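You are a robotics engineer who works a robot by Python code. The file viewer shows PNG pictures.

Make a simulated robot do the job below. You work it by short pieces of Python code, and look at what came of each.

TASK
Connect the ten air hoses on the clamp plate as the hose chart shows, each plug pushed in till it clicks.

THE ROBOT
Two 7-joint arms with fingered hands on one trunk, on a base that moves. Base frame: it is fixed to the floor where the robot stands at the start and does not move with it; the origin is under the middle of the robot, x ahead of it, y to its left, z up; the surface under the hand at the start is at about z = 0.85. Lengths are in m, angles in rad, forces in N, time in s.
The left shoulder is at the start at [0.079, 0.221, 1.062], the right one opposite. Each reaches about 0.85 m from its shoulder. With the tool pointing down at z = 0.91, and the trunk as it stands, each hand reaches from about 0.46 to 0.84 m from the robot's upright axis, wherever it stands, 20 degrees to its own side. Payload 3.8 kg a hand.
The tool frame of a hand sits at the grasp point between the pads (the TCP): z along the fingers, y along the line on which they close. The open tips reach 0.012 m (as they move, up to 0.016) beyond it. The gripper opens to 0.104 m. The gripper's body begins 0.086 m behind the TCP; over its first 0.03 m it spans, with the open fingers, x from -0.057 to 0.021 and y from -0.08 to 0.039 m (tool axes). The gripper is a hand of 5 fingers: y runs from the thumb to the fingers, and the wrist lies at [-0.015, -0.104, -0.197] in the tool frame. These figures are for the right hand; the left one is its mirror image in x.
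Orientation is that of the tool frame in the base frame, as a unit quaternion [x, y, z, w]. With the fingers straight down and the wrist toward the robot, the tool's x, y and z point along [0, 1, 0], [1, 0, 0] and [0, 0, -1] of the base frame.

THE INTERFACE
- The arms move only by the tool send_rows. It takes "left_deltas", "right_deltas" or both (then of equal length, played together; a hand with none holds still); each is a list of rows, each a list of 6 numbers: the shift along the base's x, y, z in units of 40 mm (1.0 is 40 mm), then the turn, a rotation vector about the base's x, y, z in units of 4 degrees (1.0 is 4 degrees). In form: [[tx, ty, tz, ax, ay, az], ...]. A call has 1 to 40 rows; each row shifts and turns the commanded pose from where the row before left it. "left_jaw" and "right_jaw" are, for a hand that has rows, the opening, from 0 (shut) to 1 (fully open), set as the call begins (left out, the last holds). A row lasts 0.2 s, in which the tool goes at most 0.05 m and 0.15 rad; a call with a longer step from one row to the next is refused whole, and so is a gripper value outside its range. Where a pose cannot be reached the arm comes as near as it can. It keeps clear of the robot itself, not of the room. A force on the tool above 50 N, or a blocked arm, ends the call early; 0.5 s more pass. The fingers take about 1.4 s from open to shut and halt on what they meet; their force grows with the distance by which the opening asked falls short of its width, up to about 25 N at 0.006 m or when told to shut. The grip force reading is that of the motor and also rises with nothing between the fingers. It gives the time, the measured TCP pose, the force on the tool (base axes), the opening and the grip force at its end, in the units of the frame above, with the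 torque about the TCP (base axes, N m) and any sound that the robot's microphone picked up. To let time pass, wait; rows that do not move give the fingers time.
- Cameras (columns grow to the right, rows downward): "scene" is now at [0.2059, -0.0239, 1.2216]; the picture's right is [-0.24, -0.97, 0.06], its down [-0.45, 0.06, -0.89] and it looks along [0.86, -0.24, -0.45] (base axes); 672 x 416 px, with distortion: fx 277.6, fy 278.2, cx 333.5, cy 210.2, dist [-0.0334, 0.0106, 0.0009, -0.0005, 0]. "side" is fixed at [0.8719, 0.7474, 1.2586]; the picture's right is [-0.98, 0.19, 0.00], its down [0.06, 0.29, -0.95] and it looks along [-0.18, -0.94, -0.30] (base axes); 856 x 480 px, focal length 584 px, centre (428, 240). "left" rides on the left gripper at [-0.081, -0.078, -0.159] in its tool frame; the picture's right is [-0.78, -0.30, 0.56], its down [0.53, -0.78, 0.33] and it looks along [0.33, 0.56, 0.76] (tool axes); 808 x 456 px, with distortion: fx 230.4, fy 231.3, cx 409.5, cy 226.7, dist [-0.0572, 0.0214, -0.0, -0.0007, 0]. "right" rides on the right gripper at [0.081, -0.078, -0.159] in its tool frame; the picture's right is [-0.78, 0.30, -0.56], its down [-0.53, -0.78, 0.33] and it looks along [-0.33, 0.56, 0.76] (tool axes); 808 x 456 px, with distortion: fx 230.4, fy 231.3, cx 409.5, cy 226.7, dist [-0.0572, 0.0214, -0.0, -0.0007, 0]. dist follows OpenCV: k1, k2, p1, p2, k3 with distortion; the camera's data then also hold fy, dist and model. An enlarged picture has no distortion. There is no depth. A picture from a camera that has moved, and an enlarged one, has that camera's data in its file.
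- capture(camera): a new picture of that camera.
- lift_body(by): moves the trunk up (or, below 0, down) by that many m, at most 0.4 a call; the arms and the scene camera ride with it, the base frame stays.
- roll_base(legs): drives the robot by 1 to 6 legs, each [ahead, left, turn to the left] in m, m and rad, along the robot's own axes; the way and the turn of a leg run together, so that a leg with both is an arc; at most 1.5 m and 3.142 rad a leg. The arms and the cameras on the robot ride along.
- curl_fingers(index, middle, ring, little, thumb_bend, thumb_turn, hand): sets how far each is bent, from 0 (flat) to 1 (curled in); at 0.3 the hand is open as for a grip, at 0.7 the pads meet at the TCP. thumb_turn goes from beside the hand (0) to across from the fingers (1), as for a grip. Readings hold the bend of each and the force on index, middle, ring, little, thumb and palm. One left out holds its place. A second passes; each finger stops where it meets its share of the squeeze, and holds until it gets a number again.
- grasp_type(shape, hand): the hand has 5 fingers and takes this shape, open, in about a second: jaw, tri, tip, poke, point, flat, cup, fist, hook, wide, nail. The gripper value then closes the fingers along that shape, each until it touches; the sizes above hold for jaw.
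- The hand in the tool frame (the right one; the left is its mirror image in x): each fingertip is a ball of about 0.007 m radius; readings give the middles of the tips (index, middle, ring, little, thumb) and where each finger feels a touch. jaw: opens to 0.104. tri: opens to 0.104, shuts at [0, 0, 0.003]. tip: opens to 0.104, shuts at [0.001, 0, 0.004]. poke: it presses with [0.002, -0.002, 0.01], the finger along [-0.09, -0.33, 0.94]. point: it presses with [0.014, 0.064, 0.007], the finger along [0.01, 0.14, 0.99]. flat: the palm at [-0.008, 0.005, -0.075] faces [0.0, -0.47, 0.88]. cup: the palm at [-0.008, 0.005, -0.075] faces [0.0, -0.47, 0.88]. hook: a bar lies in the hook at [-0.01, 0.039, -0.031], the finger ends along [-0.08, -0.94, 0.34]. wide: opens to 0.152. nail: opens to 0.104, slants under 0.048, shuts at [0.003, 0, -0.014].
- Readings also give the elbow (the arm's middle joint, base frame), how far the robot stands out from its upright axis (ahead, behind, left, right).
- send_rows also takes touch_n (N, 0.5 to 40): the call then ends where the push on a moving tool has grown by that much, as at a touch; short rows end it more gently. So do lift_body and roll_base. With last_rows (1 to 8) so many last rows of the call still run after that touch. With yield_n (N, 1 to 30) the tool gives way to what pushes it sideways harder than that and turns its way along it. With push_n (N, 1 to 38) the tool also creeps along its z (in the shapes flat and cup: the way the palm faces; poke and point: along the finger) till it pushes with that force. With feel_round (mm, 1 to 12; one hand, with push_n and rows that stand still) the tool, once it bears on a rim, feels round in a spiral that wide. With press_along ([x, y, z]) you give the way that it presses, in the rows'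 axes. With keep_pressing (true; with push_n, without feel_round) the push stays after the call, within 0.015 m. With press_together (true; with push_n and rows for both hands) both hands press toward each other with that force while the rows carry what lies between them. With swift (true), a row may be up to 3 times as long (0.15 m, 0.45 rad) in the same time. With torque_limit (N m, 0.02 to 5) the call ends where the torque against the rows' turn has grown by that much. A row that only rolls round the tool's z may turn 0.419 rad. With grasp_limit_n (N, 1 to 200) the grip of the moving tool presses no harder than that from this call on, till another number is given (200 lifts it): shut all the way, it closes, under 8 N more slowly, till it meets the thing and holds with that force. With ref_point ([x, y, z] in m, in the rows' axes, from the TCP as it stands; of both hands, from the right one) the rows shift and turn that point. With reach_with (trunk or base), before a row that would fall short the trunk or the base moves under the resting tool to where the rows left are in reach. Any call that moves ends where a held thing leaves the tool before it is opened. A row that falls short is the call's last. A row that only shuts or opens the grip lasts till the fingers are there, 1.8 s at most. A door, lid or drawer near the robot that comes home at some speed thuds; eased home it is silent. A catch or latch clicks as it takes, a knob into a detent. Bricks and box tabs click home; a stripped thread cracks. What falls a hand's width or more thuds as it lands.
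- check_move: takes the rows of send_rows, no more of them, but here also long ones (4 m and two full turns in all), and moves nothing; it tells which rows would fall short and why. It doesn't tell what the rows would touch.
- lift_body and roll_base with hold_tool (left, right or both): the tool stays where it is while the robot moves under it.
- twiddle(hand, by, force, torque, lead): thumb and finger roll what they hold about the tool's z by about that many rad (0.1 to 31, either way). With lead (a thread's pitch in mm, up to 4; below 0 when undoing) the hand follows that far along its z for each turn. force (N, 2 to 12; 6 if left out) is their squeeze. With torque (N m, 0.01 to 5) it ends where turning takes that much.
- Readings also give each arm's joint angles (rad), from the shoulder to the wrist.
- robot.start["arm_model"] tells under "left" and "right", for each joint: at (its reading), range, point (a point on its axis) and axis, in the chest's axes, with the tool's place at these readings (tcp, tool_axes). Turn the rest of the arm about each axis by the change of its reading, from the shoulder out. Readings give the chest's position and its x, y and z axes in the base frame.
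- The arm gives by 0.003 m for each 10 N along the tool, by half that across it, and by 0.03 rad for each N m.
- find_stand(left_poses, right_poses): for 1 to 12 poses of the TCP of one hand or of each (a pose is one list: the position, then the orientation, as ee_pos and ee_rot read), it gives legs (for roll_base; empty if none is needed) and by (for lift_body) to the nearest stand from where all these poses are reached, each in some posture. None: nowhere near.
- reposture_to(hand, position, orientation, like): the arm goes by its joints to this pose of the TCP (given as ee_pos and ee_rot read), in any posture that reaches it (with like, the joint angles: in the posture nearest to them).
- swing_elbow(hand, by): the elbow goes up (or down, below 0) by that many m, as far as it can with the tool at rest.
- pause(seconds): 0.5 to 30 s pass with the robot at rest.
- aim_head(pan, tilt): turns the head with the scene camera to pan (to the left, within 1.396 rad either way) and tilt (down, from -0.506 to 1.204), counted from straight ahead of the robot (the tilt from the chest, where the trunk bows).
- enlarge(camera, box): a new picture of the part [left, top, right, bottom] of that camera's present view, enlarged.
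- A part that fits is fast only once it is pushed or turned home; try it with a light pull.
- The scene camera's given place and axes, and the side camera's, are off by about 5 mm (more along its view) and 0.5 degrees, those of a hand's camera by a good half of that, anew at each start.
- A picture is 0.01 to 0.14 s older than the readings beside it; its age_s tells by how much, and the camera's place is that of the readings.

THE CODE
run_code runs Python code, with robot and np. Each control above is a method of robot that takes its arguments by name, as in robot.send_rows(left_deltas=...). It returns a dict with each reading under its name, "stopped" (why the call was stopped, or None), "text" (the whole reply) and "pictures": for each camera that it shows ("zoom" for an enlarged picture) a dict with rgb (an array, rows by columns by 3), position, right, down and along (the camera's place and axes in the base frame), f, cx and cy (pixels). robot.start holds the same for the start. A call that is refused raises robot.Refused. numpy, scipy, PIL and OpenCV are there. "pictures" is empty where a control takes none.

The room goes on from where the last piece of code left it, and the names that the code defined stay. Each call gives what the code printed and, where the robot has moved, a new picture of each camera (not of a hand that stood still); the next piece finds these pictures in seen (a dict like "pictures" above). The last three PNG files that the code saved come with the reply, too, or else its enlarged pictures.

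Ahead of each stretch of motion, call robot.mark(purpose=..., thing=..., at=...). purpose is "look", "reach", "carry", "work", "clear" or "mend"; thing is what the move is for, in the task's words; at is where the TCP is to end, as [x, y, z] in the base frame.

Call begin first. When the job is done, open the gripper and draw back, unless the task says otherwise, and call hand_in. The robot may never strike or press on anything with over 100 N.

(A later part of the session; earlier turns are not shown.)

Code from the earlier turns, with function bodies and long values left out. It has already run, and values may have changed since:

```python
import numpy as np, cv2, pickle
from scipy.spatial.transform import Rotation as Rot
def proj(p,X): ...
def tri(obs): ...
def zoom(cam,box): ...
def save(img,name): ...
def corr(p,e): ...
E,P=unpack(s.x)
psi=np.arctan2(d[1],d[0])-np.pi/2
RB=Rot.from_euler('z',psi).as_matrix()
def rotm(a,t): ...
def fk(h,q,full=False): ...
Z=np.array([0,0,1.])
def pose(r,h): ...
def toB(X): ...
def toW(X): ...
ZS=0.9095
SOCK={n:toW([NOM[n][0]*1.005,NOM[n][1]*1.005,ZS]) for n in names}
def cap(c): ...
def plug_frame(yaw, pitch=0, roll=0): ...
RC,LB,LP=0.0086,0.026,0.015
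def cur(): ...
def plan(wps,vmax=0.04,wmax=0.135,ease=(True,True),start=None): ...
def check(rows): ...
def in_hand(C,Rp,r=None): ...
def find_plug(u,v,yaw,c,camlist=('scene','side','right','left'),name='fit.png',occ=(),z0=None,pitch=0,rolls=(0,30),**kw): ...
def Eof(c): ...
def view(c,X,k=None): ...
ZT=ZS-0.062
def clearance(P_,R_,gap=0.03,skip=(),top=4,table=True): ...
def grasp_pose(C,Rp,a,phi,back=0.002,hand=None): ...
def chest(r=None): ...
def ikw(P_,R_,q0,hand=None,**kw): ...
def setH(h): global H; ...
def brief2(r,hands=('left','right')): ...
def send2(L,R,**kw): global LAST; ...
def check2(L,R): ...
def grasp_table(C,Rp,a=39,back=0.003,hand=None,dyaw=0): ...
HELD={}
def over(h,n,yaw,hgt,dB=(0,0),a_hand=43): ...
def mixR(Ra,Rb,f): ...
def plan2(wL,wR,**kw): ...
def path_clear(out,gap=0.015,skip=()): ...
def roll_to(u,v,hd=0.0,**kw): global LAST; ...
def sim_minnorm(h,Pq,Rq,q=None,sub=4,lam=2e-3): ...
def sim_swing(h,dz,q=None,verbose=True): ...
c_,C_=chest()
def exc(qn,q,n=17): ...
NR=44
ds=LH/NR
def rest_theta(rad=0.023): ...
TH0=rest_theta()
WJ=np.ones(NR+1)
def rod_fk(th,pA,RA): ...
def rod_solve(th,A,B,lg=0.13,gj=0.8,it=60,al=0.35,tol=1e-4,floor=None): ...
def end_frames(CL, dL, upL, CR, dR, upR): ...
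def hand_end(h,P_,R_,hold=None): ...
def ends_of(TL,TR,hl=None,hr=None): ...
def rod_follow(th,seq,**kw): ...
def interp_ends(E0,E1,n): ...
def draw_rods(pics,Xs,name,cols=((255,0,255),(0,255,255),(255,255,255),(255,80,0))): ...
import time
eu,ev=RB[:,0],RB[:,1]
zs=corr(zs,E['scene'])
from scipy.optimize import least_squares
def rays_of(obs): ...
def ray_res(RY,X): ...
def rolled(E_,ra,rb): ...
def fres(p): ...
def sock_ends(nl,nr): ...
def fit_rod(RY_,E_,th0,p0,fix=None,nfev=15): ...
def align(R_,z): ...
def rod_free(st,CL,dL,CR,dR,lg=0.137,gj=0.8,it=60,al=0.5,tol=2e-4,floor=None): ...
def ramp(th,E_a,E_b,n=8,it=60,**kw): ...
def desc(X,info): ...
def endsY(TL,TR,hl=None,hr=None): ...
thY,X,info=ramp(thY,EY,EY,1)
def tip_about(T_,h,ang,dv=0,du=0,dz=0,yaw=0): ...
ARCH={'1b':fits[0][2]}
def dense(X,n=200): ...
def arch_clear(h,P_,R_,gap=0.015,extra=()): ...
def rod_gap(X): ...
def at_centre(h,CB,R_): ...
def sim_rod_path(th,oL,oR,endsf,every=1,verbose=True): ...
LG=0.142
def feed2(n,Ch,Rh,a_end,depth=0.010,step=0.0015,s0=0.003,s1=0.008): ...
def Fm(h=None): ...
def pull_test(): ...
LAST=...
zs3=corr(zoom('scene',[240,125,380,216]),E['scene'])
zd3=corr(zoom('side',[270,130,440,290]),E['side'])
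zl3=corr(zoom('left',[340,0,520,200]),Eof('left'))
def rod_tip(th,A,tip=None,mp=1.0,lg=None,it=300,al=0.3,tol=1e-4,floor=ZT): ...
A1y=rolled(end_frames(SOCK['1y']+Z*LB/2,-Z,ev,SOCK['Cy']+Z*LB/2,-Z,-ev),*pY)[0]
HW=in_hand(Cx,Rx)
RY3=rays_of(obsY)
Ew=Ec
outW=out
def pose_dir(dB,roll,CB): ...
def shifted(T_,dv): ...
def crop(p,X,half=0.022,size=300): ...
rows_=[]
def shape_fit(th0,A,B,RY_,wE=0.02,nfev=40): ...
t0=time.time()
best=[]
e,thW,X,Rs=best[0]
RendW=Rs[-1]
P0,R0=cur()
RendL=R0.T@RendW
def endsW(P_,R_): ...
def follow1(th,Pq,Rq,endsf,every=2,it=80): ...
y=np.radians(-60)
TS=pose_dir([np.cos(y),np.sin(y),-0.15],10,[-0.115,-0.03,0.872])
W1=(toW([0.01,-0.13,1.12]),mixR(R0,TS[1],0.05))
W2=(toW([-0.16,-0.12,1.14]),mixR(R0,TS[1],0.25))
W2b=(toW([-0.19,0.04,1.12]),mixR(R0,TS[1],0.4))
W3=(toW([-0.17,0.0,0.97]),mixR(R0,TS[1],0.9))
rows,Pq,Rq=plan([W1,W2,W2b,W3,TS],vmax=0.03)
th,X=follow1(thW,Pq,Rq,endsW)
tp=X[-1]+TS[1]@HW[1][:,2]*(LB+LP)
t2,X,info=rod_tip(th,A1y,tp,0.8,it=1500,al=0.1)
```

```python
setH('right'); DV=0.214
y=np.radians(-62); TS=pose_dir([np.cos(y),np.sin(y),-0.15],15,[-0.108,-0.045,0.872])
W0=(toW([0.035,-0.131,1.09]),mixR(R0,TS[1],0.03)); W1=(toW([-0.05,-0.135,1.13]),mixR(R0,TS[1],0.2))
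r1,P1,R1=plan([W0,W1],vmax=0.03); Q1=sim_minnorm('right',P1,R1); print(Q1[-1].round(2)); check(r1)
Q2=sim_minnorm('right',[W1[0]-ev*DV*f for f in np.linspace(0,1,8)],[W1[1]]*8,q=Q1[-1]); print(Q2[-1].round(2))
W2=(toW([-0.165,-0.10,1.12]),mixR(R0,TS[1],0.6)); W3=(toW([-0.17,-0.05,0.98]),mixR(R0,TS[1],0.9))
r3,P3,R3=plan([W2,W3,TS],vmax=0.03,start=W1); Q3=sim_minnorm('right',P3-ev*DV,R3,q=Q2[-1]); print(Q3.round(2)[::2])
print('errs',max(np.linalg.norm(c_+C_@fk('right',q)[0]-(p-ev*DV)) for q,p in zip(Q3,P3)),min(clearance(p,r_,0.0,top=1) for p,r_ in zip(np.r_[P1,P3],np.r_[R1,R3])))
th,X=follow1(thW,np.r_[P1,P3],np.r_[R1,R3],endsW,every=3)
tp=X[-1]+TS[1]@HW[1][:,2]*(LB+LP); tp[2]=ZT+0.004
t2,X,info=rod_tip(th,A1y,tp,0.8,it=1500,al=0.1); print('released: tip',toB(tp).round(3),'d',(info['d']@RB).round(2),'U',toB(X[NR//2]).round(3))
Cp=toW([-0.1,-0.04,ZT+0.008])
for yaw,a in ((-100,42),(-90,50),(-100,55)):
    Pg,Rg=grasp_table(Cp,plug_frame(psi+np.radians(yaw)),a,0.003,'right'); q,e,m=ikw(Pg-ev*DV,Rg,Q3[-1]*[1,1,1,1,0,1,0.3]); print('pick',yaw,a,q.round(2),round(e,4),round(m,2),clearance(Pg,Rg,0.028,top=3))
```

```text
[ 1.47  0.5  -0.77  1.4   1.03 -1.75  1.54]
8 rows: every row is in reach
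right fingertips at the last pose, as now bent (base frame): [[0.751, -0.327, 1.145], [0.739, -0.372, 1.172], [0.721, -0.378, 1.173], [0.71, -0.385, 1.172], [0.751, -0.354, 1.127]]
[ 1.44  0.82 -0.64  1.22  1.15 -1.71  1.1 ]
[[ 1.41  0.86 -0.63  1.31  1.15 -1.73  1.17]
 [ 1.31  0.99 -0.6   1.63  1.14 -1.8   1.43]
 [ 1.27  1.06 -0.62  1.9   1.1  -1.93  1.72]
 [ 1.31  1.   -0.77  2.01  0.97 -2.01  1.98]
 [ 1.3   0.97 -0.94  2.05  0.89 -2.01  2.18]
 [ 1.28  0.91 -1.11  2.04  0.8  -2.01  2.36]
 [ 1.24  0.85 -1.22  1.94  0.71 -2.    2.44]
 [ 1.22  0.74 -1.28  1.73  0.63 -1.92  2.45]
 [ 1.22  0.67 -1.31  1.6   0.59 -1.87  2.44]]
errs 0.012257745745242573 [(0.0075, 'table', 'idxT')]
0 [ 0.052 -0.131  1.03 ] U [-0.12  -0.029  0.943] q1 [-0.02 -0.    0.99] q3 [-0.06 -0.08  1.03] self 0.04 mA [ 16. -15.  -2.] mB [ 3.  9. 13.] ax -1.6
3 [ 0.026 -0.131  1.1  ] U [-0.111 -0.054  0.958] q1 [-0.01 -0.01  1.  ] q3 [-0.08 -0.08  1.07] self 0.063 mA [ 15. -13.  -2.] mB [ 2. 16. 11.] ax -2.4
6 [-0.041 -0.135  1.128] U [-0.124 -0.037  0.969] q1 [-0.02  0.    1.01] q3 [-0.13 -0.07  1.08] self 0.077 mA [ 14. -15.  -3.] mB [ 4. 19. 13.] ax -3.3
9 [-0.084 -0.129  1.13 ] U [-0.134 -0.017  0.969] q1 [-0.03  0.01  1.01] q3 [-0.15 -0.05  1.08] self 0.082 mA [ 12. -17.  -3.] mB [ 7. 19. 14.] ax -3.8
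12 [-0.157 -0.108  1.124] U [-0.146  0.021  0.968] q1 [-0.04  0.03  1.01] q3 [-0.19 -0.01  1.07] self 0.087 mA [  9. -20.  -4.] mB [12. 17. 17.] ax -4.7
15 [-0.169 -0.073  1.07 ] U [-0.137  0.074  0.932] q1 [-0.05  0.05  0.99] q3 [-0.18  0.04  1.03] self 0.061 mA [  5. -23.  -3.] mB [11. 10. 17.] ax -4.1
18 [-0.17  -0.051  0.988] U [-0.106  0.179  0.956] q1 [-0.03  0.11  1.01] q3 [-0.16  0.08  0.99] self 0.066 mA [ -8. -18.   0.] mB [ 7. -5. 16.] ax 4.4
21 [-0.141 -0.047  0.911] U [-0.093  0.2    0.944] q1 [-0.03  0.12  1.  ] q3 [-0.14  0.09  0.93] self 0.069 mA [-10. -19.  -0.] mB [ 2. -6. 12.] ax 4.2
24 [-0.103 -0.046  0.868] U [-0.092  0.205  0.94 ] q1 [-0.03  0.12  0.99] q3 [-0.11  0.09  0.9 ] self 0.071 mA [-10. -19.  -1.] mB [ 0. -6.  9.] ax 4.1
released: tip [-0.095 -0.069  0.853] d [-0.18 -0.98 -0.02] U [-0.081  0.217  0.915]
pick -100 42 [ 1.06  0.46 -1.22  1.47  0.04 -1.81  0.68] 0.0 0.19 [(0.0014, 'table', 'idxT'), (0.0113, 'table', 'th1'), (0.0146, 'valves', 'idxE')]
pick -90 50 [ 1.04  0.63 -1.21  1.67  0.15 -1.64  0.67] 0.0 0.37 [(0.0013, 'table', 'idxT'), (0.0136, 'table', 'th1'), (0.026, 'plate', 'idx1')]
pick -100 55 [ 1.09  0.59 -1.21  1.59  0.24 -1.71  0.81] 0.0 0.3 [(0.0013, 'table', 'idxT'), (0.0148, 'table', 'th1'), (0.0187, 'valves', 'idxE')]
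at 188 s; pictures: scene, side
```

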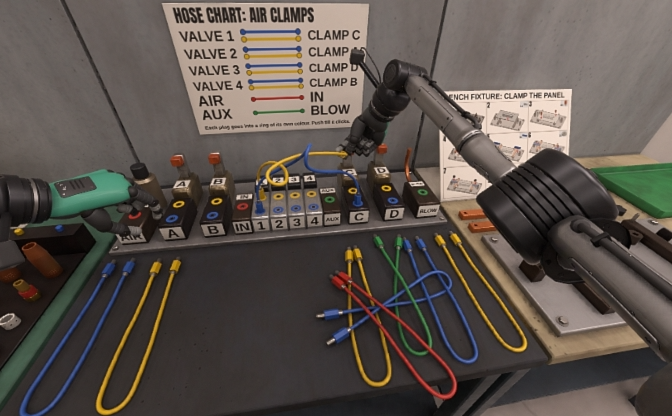

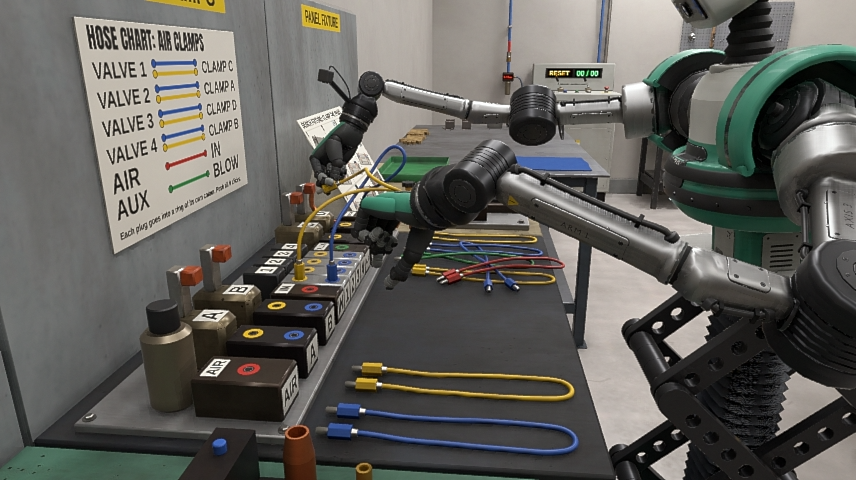

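```python
W0=(toW([0.04,-0.131,1.10]),mixR(R0,TS[1],0.03)); W1=(toW([-0.05,-0.135,1.16]),rotm(ev,np.radians(-12))@mixR(R0,TS[1],0.2))
PL,RL=pose(LAST,'left'); L,R,out=plan2([(toW([-0.15,0.21,1.07]),RL)],[W0,W1],vmax=0.025); path_clear(out,0.0)
print(sim_minnorm('right',out[1][1],out[1][2])[-1].round(2),sim_minnorm('left',out[0][1],out[0][2])[-1].round(2))
robot.mark(purpose='mend',thing='yellow plug wedged sideways in the right hand',at=[float(x) for x in TS[0]])
if check2(L,R): send2(L,R,touch_n=6)
```

```text
left [(0.1254, 'A', 'idxT')]
right [(0.0394, 'padC', 'mid2')]
[ 1.44  0.58 -0.75  1.58  0.96 -1.64  1.59] [ 0.68  1.13 -0.27  2.02  1.53 -1.01 -0.44]
10 rows: ['every row is in reach']
t 196.5 stop: None []
   L [-0.1478  0.208   1.0728] F [-0.4  0.3  0.2] gap 0.0275 ff [0.0, 0.0, 0.0, 0.0, 0.0, 0.1] q [ 0.7   1.13 -0.3   2.02  1.52 -1.01 -0.43] elb [-0.53  0.47  1.08]
   R [-0.0507 -0.1354  1.1602] F [ 0.9  0.3 -0.7] gap 0.0085 ff [41.5, 0.0, 0.1, 0.0, 56.2, 0.0] q [ 1.45  0.6  -0.77  1.59  0.97 -1.63  1.6 ] elb [-0.37 -0.38  1.14]
at 197 s; pictures: scene, right, left, side
```

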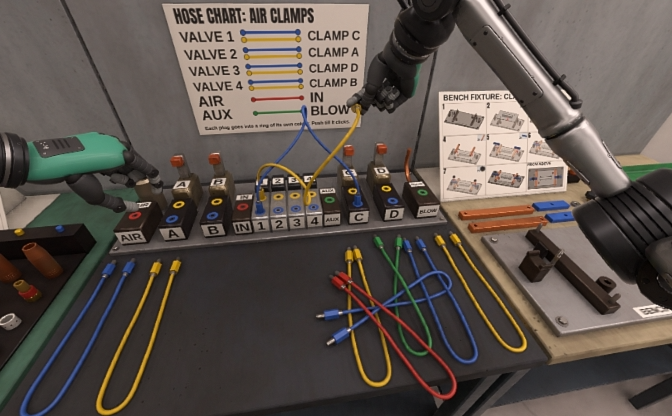

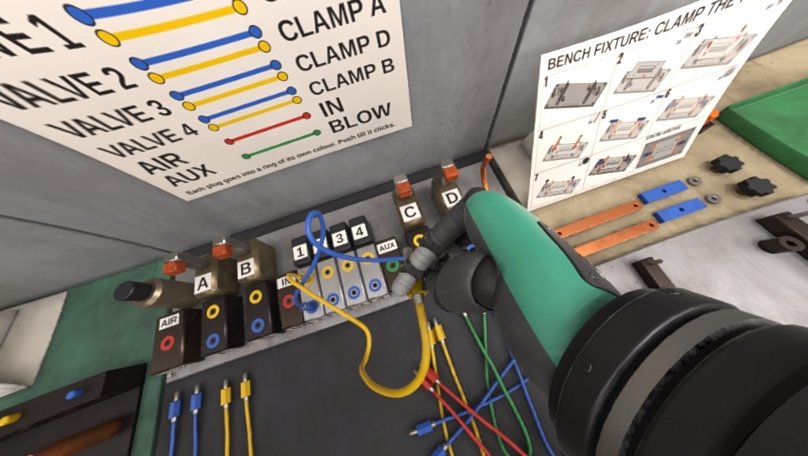

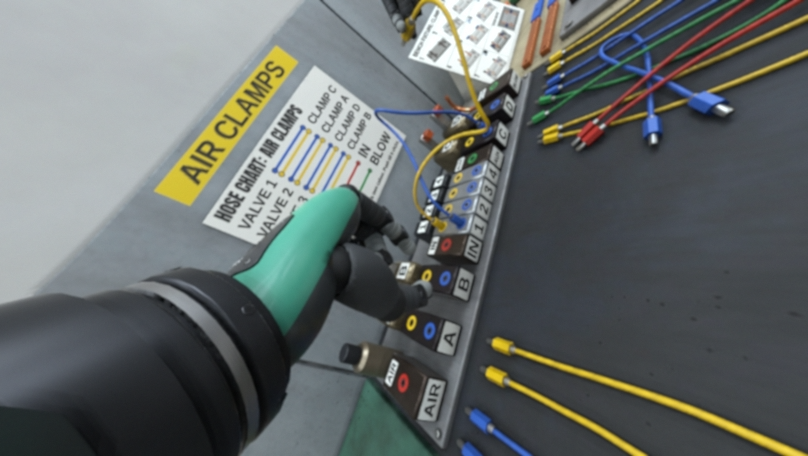

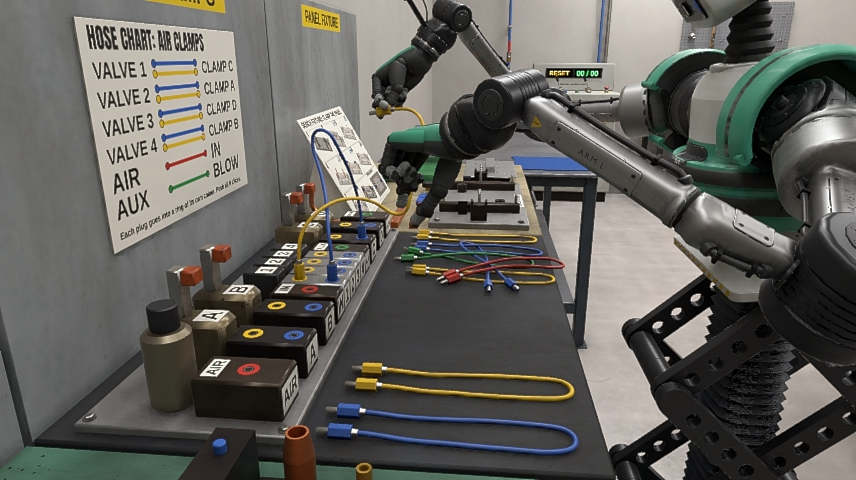

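```python
roll_to(-0.668,0.20,0.0,hold_tool='right',touch_n=8); brief2(LAST); c_,C_=chest()
```

```text
base [-0.6703  0.0148  0.1441] stopped in leg 1: the held thing left the tool; the commanded pose is now the measured one 202.9 ['heard: thud']
t 202.9 stop: stopped in leg 1: the held thing left the tool; the commanded pose is now the measured one ['heard: thud']
   L [-0.1484  0.2382  1.0719] F [ 0.1 -0.7  0.7] gap 0.0275 ff [0.0, 0.0, 0.0, 0.0, 0.0, 0.0] q [ 0.7   1.13 -0.3   2.02  1.52 -1.01 -0.43] elb [-0.53  0.5   1.08]
   R [-0.05   -0.1404  1.1613] F [-0.6  0.1 -1.2] gap 0.0002 ff [0.0, 0.0, 0.0, 0.0, 0.0, 0.0] q [ 1.43  0.66 -0.73  1.59  1.   -1.62  1.53] elb [-0.38 -0.37  1.13]
at 203 s; pictures: scene, right, left, side
```

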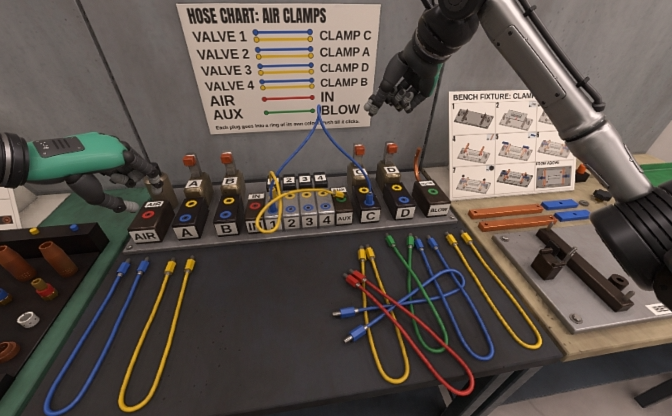

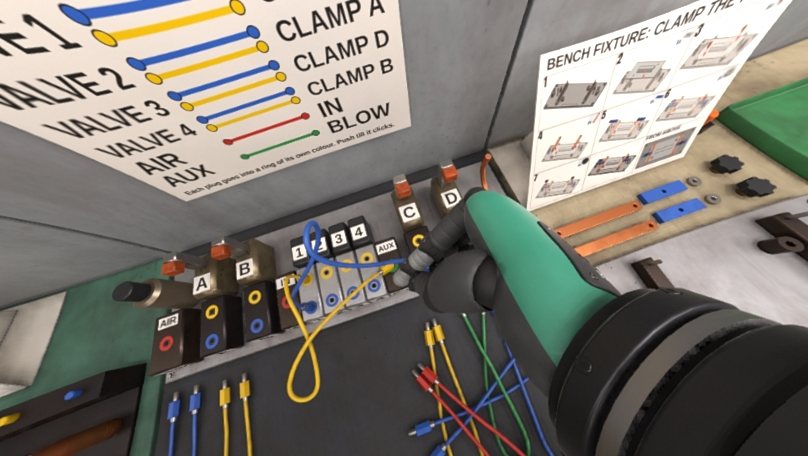

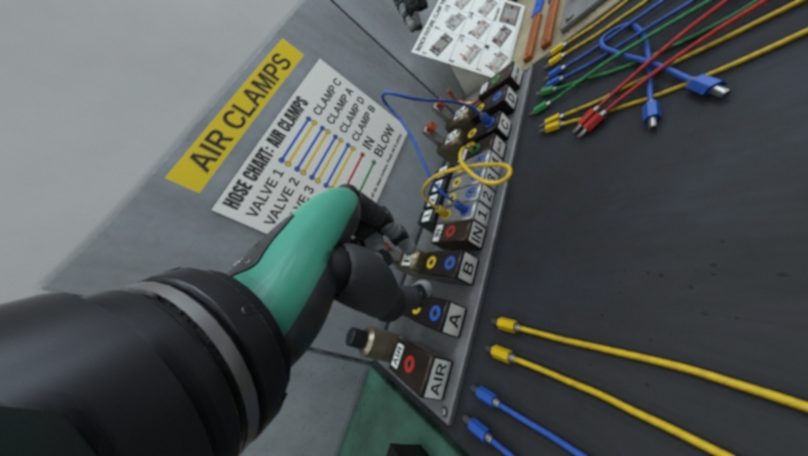

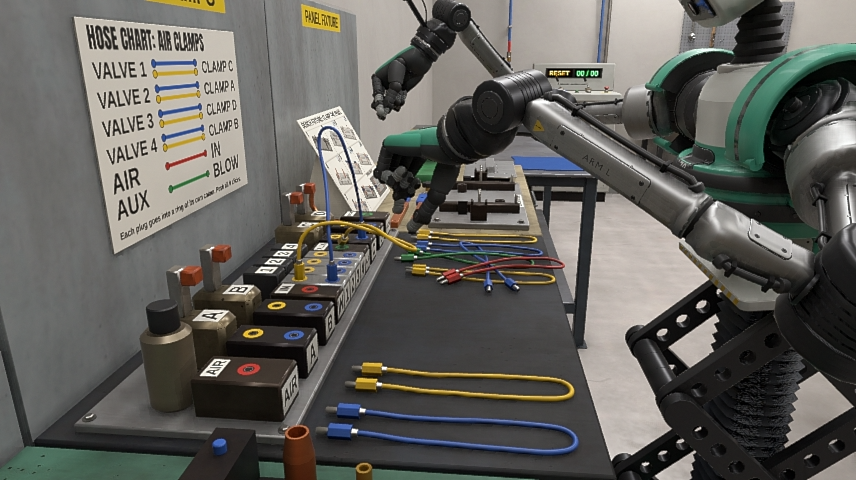

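```python
zs4=corr(zoom('scene',[245,165,395,240]),E['scene']); save(zs4['rgb'],'a.png')
zd4=corr(zoom('side',[280,200,440,295]),E['side']); save(zd4['rgb'],'b.png')
zr4=corr(zoom('right',[270,230,430,410]),Eof('right'))
X,e=tri([(corr(cap('scene'),E['scene']),np.array([338,193.])),(corr(cap('right'),Eof('right')),np.array([388,268.]))]); print(toB(X),e)
b=toB(X); Cx,Rx=find_plug(b[0],b[1],-65,'y',z0=ZS+0.012,pitch=-15,name='c.png',half=0.045,rolls=(0,20,40))
```

```text
[ 0.0183 -0.0982  0.9328] [0.002 0.002]
plug [ 0.0203 -0.097   0.9283] yaw -63.6 pitch -32.3 roll 17.4 [62, 42, 47, 51] [-0.   0.1  0.  -0.1 -0.  -0.  -0.1 -0.1] 0.63
at 211 s; pictures: a.png, b.png, c.png
```

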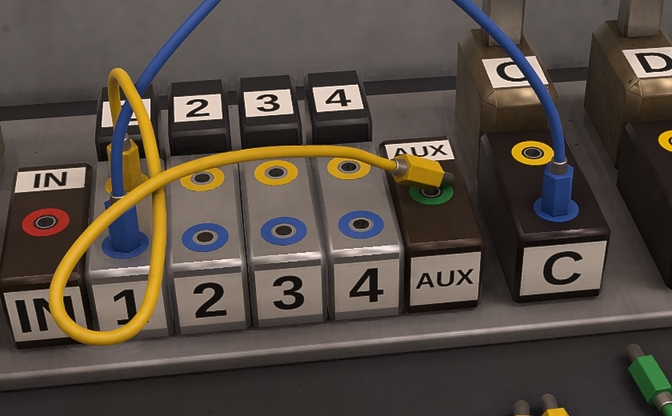

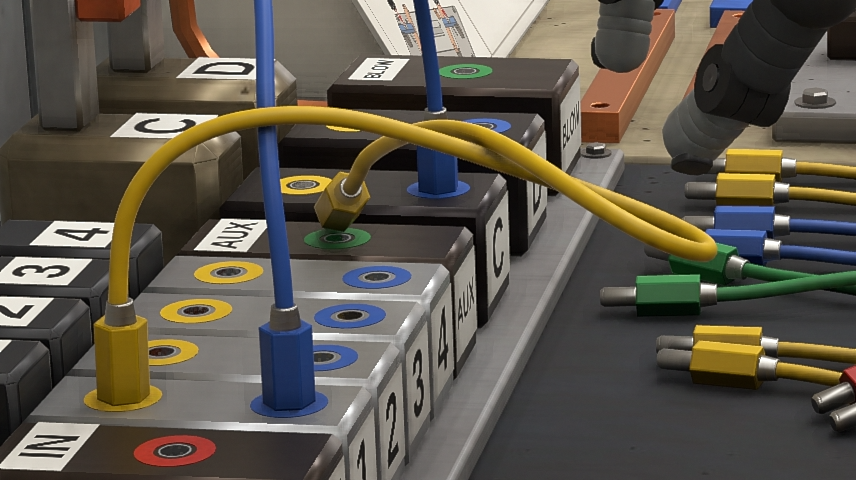

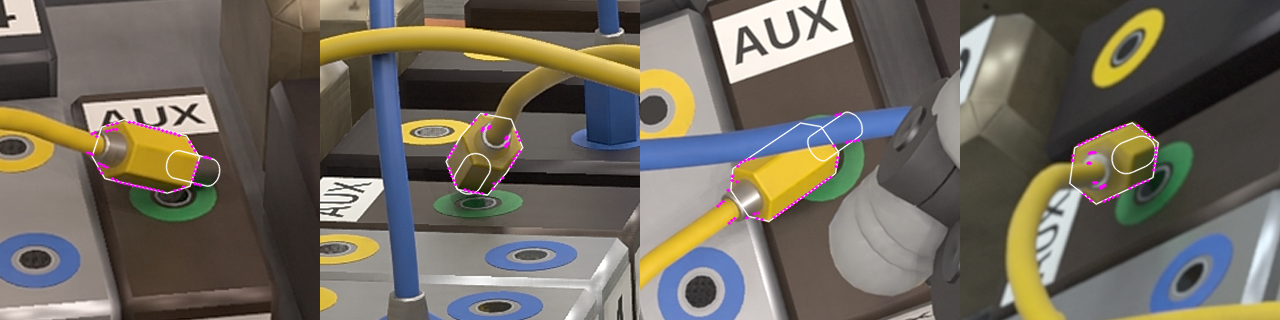

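```python
save(zr4['rgb'],'c.png')
obsY=[(zs4,[(116,75),(135,95),(150,135),(157,190),(155,260),(143,318),(105,337),(70,325),(58,295),(75,255),(120,205),(175,172),(240,155),(310,152),(380,160)]),
(zd4,[(120,280),(128,210),(160,155),(220,122),(300,115),(380,125),(460,148),(540,180),(610,215),(680,245),(710,245),(670,222),(590,185),(520,148),(460,130),(410,133),(370,155)])]
RY4=rays_of(obsY)
tp=Cx+Rx[:,2]*(LB/2+LP); Ec=(Cx-Rx[:,2]*LB/2,Rx)
th,X,Rs,e=shape_fit(thW,A1y,Ec,RY4,nfev=30); print(e,'twist L/R',np.degrees(th[:NR//2,2].sum()).round(),np.degrees(th[NR//2:,2].sum()).round()); thF=th; RendF=Rs[-1]; print(toB(X)[::4].round(3)); XF=X
t2,X2,info=rod_solve(th,A1y,(Ec[0],RendF),lg=LG,it=400,al=0.5); print(desc(X2,info))
draw_rods([zs4,zd4,zr4],[X,X2],'b.png')
setH('right'); c_,C_=chest()
for phi in (-30,-13,0,17,47):
    Pg,Rg=grasp_pose(Cx,Rx,42,phi,0.002,'right'); q,e,m=ikw(Pg,Rg,[1.2,.5,-1,1.2,1,-1.3,0.8]); print(phi,'z',(Rg[:,2]@RB).round(2),'y',(Rg[:,1]@RB).round(2),q.round(2),round(e,4),round(m,2),clearance(Pg,Rg,0.028,top=2),arch_clear('right',Pg,Rg,0.028),arch_clear('right',Pg,Rg,0.028,[('y',XF[:-4])]))
```

```text
1.6290469036765476 twist L/R -51.0 -1.0
[[ 0.055  0.063  0.937]
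 [ 0.043  0.059  0.982]
 [ 0.003  0.048  1.004]
 [-0.043  0.04   0.999]
 [-0.09   0.038  0.988]
 [-0.135  0.045  0.975]
 [-0.124  0.081  0.979]
 [-0.083  0.06   0.989]
 [-0.049  0.027  0.989]
 [-0.023 -0.012  0.979]
 [-0.002 -0.05   0.96 ]
 [ 0.016 -0.087  0.935]]
U [-0.14   0.092  0.978] dir [ 0.4  0.6 -0.7] zmax 1.012 mA [  2.8 -15.4  -1. ] mB [ 7.2  0.8 -1.2]
-30 z [-0.16 -0.43 -0.89] y [ 0.66  0.62 -0.42] [ 1.55 -0.01 -1.11  0.39  1.02 -1.35 -0.5 ] 0.0157 0.35 [(0.0017, 'valves', 'idxT'), (0.032, 'sol', 'mid2')] (-0.022, '1b', 'wrist0') (-0.022, '1b', 'wrist0')
-13 z [-0.01 -0.32 -0.95] y [ 0.82  0.54 -0.19] [ 1.45  0.28 -1.19  0.92  0.98 -1.21 -0.08] 0.0 0.68 [(0.0066, 'valves', 'idxT'), (0.0392, 'sol', 'mid2')] (-0.02, '1b', 'wristT') (-0.02, '1b', 'wristT')
0 z [ 0.12 -0.24 -0.96] y [0.9  0.45 0.  ] [ 1.36  0.41 -1.18  1.19  0.8  -1.12  0.22] 0.0 0.81 [(0.0106, 'valves', 'idxT'), (0.0407, 'C', 'thT')] (-0.024, '1b', 'palmE') (-0.024, '1b', 'palmE')
17 z [ 0.3  -0.17 -0.94] y [0.93 0.29 0.25] [ 1.23  0.51 -1.15  1.42  0.46 -1.04  0.61] 0.0 0.91 [(0.0059, 'valves', 'thT'), (0.0421, 'C', 'thT')] (-0.017, '1b', 'palm0') (-0.017, '1b', 'palm0')
47 z [ 0.61 -0.13 -0.78] y [ 0.78 -0.05  0.62] [ 0.94  0.48 -1.03  1.56 -0.29 -1.06  1.22] 0.0 0.88 [(-0.0024, 'valves', 'thT'), (0.036, 'plugCb', 'lit1')] (0.005, '1b', 'lit2') (0.005, '1b', 'lit2')
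at 211 s; pictures: c.png, b.png
```

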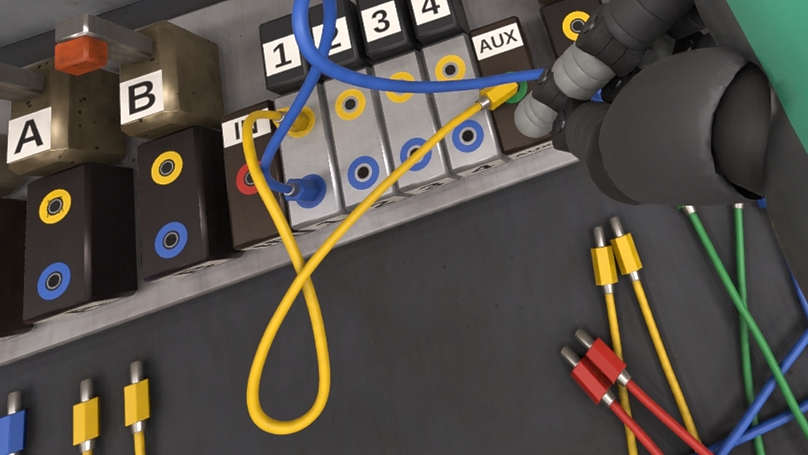

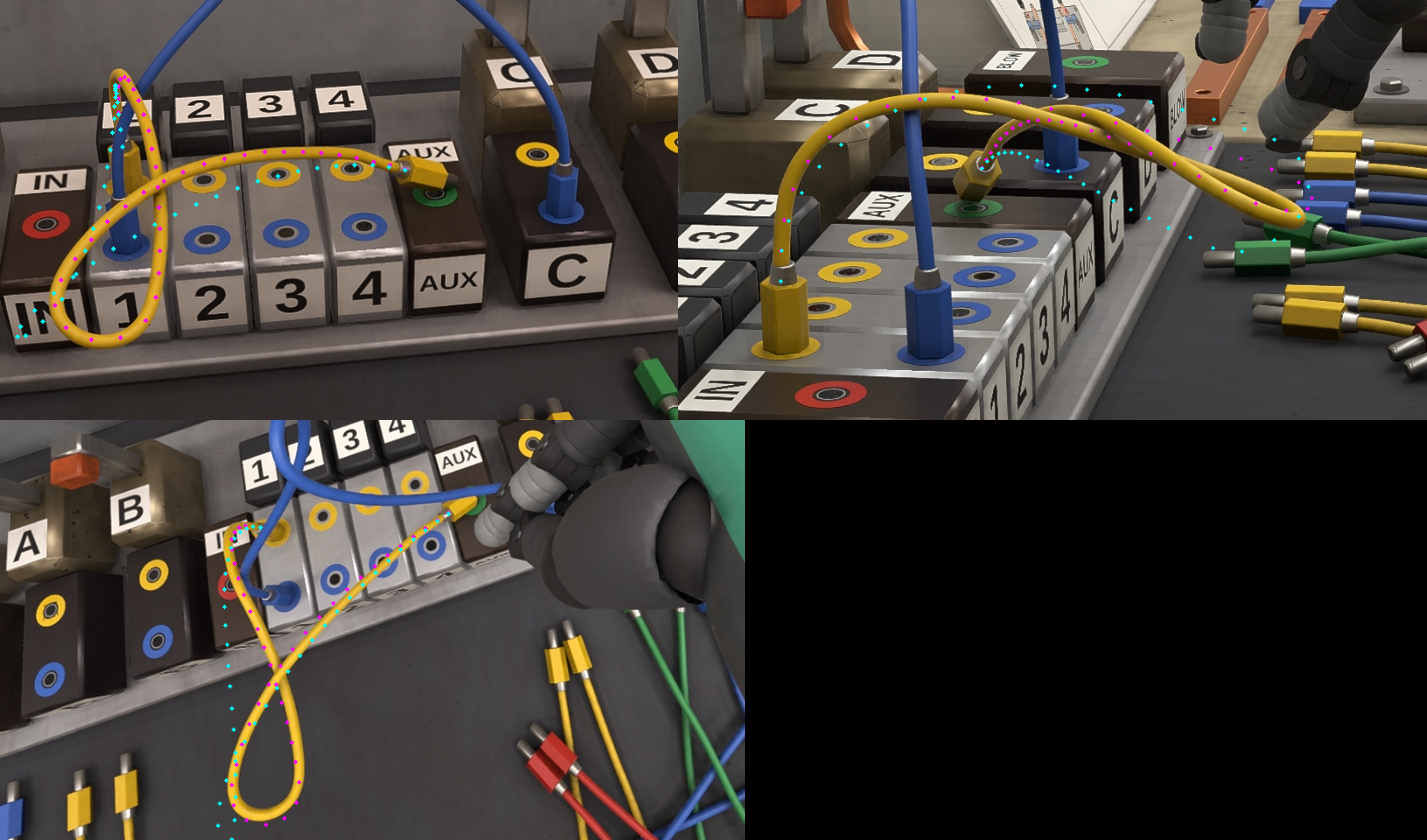

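```python
IJ=np.abs(np.arange(NR)[:,None]-np.arange(NR)[None])>7
def rod_c(th,A,B,obst=None,lg=None,it=150,al=0.15,tol=3e-4,rc=0.013,kc=2500,floor=ZT+0.003,free_roll=False):
    lg=lg or LG; th=th.copy(); K=np.array([1,1,0.8])[None]*WJ[:,None]/ds; w=ds/lg**3; Ki=1/K.ravel()
    for k in range(it):
        X,Rs=rod_fk(th,*A); mid=(X[1:]+X[:-1])/2; F=np.zeros((NR,3)); F[:,2]=-w
        fl=np.full(NR,floor); b=toB(mid); fl[(b[:,0]>-0.026)&(b[:,0]<0.14)]=ZS+0.003
        F[:,2]+=np.minimum(np.maximum(fl-mid[:,2],0)*w/0.002,8*w)
        D=mid[:,None]-mid[None]; d=np.linalg.norm(D,axis=2)+1e-9; F+=((np.maximum(rc-d,0)*IJ*kc/d)[...,None]*D).sum(1)
        if obst is not None:
            D=mid[:,None]-obst[None]; d=np.linalg.norm(D,axis=2)+1e-9; F+=((np.maximum(rc-d,0)*kc/d)[...,None]*D).sum(1)
        Fc=np.vstack([np.cumsum(F[::-1],0)[::-1],np.zeros(3)]); Mc=np.vstack([np.cumsum(np.cross(mid,F)[::-1],0)[::-1],np.zeros(3)])
        tau=Mc-np.cross(X,Fc); Rm=Rs@Rot.from_rotvec(-th/2).as_matrix(); g=(K*(th-TH0)-np.einsum('ij,ijk->ik',tau,Rm)).ravel()
        ax=Rm.transpose(0,2,1).reshape(-1,3); J=np.r_[np.cross(ax,np.repeat(X[-1]-X,3,0)).T,ax.T]
        c=np.r_[X[-1]-B[0],Rot.from_matrix(Rs[-1]@B[1].T).as_rotvec()]
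        if free_roll:
            N=np.linalg.svd(B[1][:,2][None])[2][1:]; J=np.r_[J[:3],N@J[3:]]; c=np.r_[c[:3],N@np.cross(B[1][:,2],Rs[-1][:,2])]
        S=(J*Ki)@J.T; d1=-Ki*(g-J.T@np.linalg.solve(S,(J*Ki)@g)); d2=-Ki*(J.T@np.linalg.solve(S,c))
        n1=np.abs(d1).sum(); n2=np.abs(d2).sum(); th+=(d1*min(al,0.08/(n1+1e-9))+d2*min(1,0.08/(n2+1e-9))).reshape(-1,3)
        if n1+n2<tol: break
    X,Rs=rod_fk(th,*A); mom=K*(th-TH0)
    return th,X,dict(mA=Rs[0]@mom[0],mB=Rs[-1]@mom[-1],axA=mom[0,2],axB=mom[-1,2],res=n1+n2,Rend=Rs[-1])
t0=time.time(); thF2,X,info=rod_c(thF,A1y,(Ec[0],RendF),obst=ARCH['1b'],it=600,free_roll=True); print(desc(X,info),np.sqrt((ray_res(RY4,X)**2).mean()),time.time()-t0); RendF2=info['Rend']
def sim_plug_path(th,wps,hold,Rend_l,Pg,Rg,A=None,obst=None,it=60,every=0,vmax=0.015):
    rows,Pq,Rq=plan(wps,vmax=vmax,wmax=0.08,start=(Pg,Rg))
    for i,(P_,R_) in enumerate(zip(Pq,Rq)):
        th,X,info=rod_c(th,A or A1y,(P_+R_@(hold[0]-hold[1][:,2]*LB/2),R_@Rend_l),obst=obst,it=it if i<len(Pq)-1 else 500,al=0.3)
        if every and i%every==0: print('  ',i,toB(P_).round(3),desc(X,info))
    return th,X,info
Xs=[]
for phi,yaw in ((-13,-20),(47,-20),(47,10)):
    Pg,Rg=grasp_pose(Cx,Rx,45,phi,0.002,'right'); HELD['right']=in_hand(Cx,Rx) if 0 else (Rg.T@(Cx-Pg),Rg.T@Rx)
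    TH_=over('right','Cy',yaw,-0.015,(0,0),45); T1=over('right','Cy',yaw,0.10,(-0.15,0.05),45); T2=over('right','Cy',yaw,0.10,(0,-0.02),45)
    th,X,info=sim_plug_path(thF2,[(toW([-0.08,-0.09,0.97]),Rg),T1,T2,TH_],HELD['right'],Rg.T@RendF2,Pg,Rg); print(phi,yaw,desc(X,info),round(info['axA'],1),round(info['axB'],1)); Xs.append(X)
draw_rods([corr(cap('scene'),E['scene']),corr(cap('side'),E['side'])],Xs,'a.png')
```

```text
U [-0.143  0.09   1.012] dir [-0.  0. -1.] zmax 1.035 mA [  0.4 -12.7   0.8] mB [ 5.1  3.6 -1.5] 0.012804165084160676 0.44318413734436035
-13 -20 U [-0.052 -0.048  1.099] dir [-0.4  0.6 -0.6] zmax 1.104 mA [12.2 -2.9  0.5] mB [14.6  4.1 -2.2] 0.5 2.2
47 -20 U [ 0.005 -0.05   1.142] dir [-0.9  0.1 -0.4] zmax 1.143 mA [11.  -0.4  1.3] mB [12.3  2.9 -2.1] 1.3 2.1
47 10 U [ 0.045 -0.054  1.152] dir [-1.  -0.1 -0.1] zmax 1.152 mA [10.8  1.   1.5] mB [11.1  1.7 -1.7] 1.5 1.7
at 214 s; pictures: a.png
```

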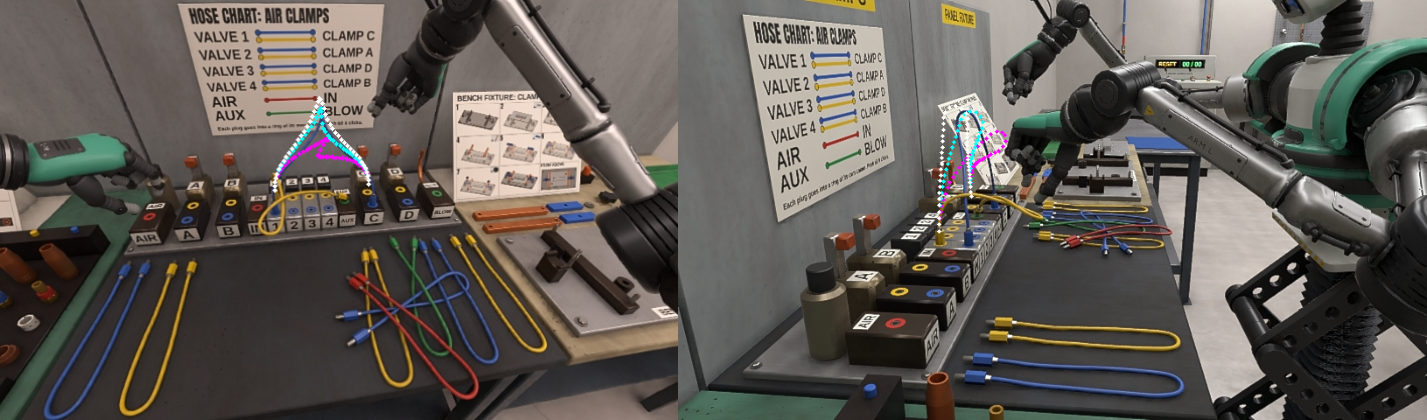

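```python
X=toW([-0.055,0.038,0.994]); t=[]
for k in ('scene','side','right','left'):
    zv=view(k,X); t.append(crop(zv,X,0.035,360))
save(np.hstack(t),'a.png')
```

```text
at 216 s; pictures: a.png
```

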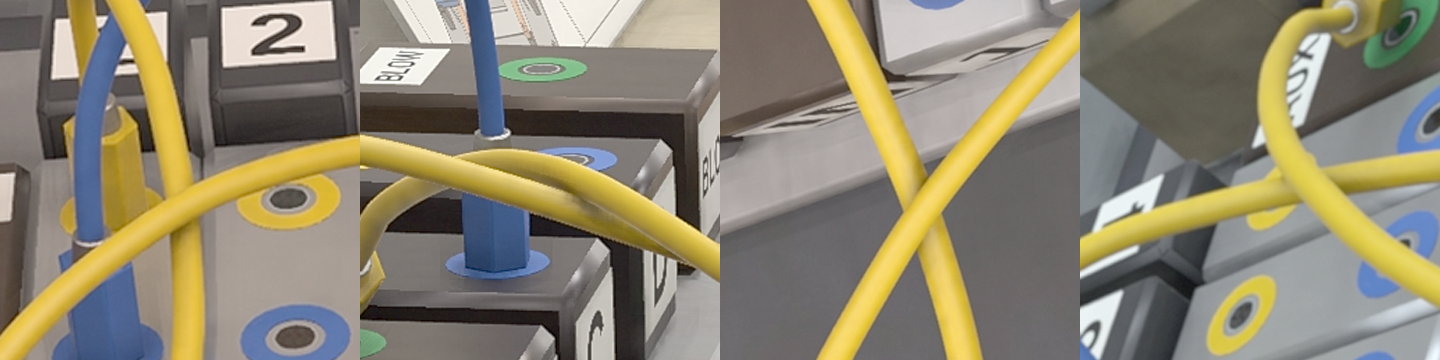

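```python
def fit_pts(th0,A,Xt,dend,wE=0.02):
    def f(x):
        th=x.reshape(-1,3); X,Rs=rod_fk(th,*A); return np.r_[(X-Xt).ravel()*500,(X[-1]-Xt[-1])*3000,(Rs[-1][:,2]-dend)*100,((th-TH0)/ds*np.sqrt(wE)*3).ravel()]
    return least_squares(f,th0.ravel(),max_nfev=15,x_scale=0.05).x.reshape(-1,3)
i=np.arange(NR+1); Xt=XF+Z*(0.016*np.exp(-((i-30.5)/7)**2)-0.010*np.exp(-((i-13)/6)**2))[:,None]
thF=fit_pts(thF,A1y,Xt,Rx[:,2]); X,Rs=rod_fk(thF,*A1y); print(toB(X)[[13,14,30,31]].round(3))
thF2,X,info=rod_c(thF,A1y,(Ec[0],Rs[-1]),obst=ARCH['1b'],it=800,free_roll=True,kc=6000,al=0.08); print(desc(X,info),np.sqrt((ray_res(RY4,X)**2).mean()),toB(X)[[13,14,30,31]].round(3)); RendF2=info['Rend']
draw_rods([zs4,zd4],[X],'b.png')
Xs=[]
for phi,yaw in ((-13,-20),(47,-20),(47,10)):
    Pg,Rg=grasp_pose(Cx,Rx,45,phi,0.002,'right'); HELD['right']=(Rg.T@(Cx-Pg),Rg.T@Rx)
    TH_=over('right','Cy',yaw,-0.015,(0,0),45); T1=over('right','Cy',yaw,0.15,(-0.2,0.05),45); T2=over('right','Cy',yaw,0.10,(0,-0.02),45)
    th,X,info=sim_plug_path(thF2,[(toW([-0.08,-0.09,1.02]),Rg),T1,T2,TH_],HELD['right'],Rg.T@RendF2,Pg,Rg,every=0); print(phi,yaw,desc(X,info),round(info['axA'],1),round(info['axB'],1)); Xs.append(X)
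draw_rods([corr(cap('scene'),E['scene']),corr(cap('side'),E['side'])],Xs,'a.png')
```

```text
[[-0.056  0.037  0.99 ]
 [-0.067  0.036  0.987]
 [-0.065  0.041  1.002]
 [-0.057  0.033  1.001]]
U [-0.143  0.09   1.012] dir [-0.  0. -1.] zmax 1.035 mA [  0.4 -12.7   0.8] mB [ 5.1  3.6 -1.5] 0.012807580389391667 [[-0.051  0.067  1.031]
 [-0.063  0.069  1.032]
 [-0.078  0.042  0.98 ]
 [-0.07   0.033  0.978]]
-13 -20 U [-0.052 -0.048  1.098] dir [-0.4  0.6 -0.6] zmax 1.104 mA [12.2 -2.9  0.5] mB [14.6  4.1 -2.2] 0.5 2.2
47 -20 U [ 0.005 -0.05   1.142] dir [-0.9  0.1 -0.4] zmax 1.143 mA [11.  -0.4  1.3] mB [12.3  2.9 -2.1] 1.3 2.1
47 10 U [ 0.045 -0.054  1.152] dir [-1.  -0.1 -0.1] zmax 1.152 mA [10.8  1.   1.5] mB [11.1  1.7 -1.7] 1.5 1.7
at 218 s; pictures: b.png, a.png
```

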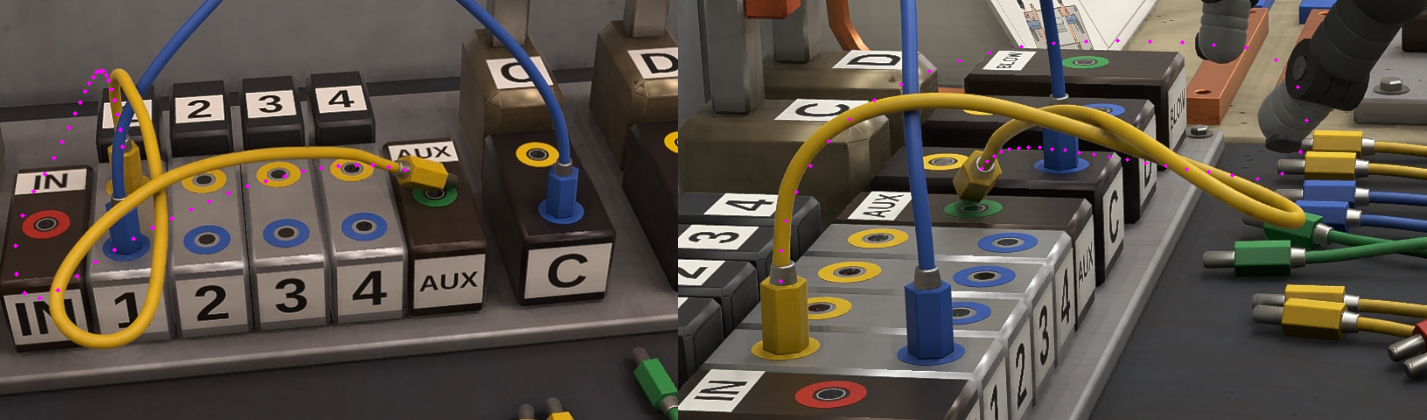

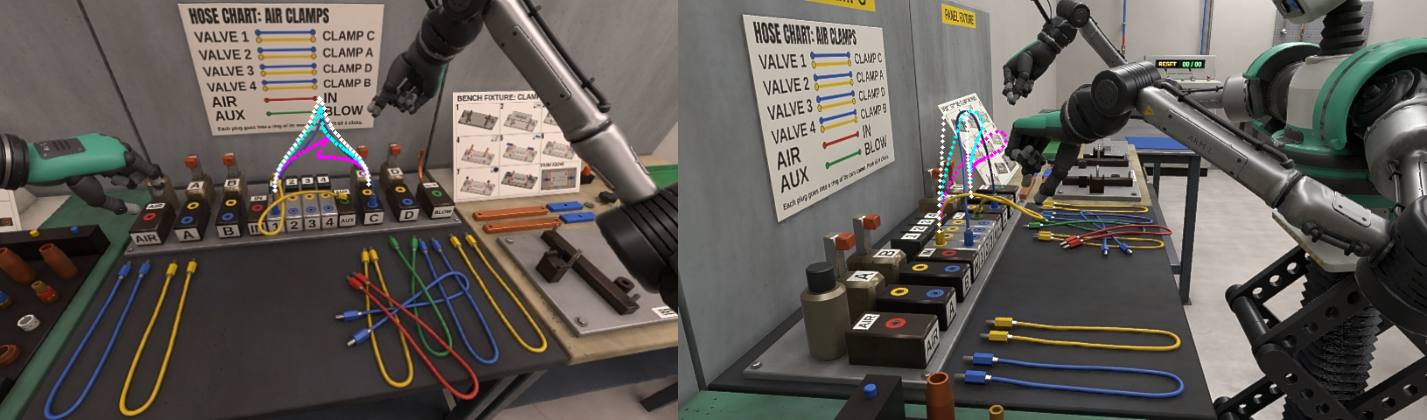

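```python
X,Rs=rod_fk(thF,*A1y); RendF=Rs[-1]; Xs=[]
for phi,yaw in ((-13,-20),(47,-20),(47,10)):
    Pg,Rg=grasp_pose(Cx,Rx,45,phi,0.002,'right'); HELD['right']=(Rg.T@(Cx-Pg),Rg.T@Rx)
    TH_=over('right','Cy',yaw,-0.015,(0,0),45); T1=over('right','Cy',yaw,0.15,(-0.2,0.05),45); T2=over('right','Cy',yaw,0.10,(0,-0.02),45)
    th,X,info=sim_plug_path(thF,[(toW([-0.08,-0.09,1.02]),Rg),T1,T2,TH_],HELD['right'],Rg.T@RendF,Pg,Rg,every=0); print(phi,yaw,desc(X,info),round(info['axA'],1),round(info['axB'],1)); Xs.append(X)
Cx2,Rx2=find_plug(0.0203,-0.097,-63.6,'y',z0=0.9283,pitch=-32,name='c.png',half=0.045,rolls=(17,))
save(zoom('scene',[245,165,395,240])['rgb'],'b.png')
```

```text
-13 -20 U [-0.09  -0.065  1.027] dir [-0.1  0.5  0.9] zmax 1.048 mA [15.2 -5.  -3.4] mB [11.4  5.2 -1.8] -3.4 1.8
47 -20 U [-0.076 -0.058  1.056] dir [0.1 1.  0.3] zmax 1.059 mA [15.1 -4.4 -1.9] mB [13.8  4.3 -0.9] -1.9 0.9
47 10 U [-0.065 -0.05   1.078] dir [-0.2  0.9 -0.4] zmax 1.081 mA [13.4 -3.7 -0.3] mB [15.   4.1 -1.9] -0.3 1.8
plug [ 0.0203 -0.097   0.9282] yaw -63.7 pitch -32.0 roll 19.0 [64, 37, 46, 51] [-0.1  0.2 -0.  -0.1  0.  -0.  -0.1 -0.1] 0.61
at 223 s; pictures: c.png, b.png
```

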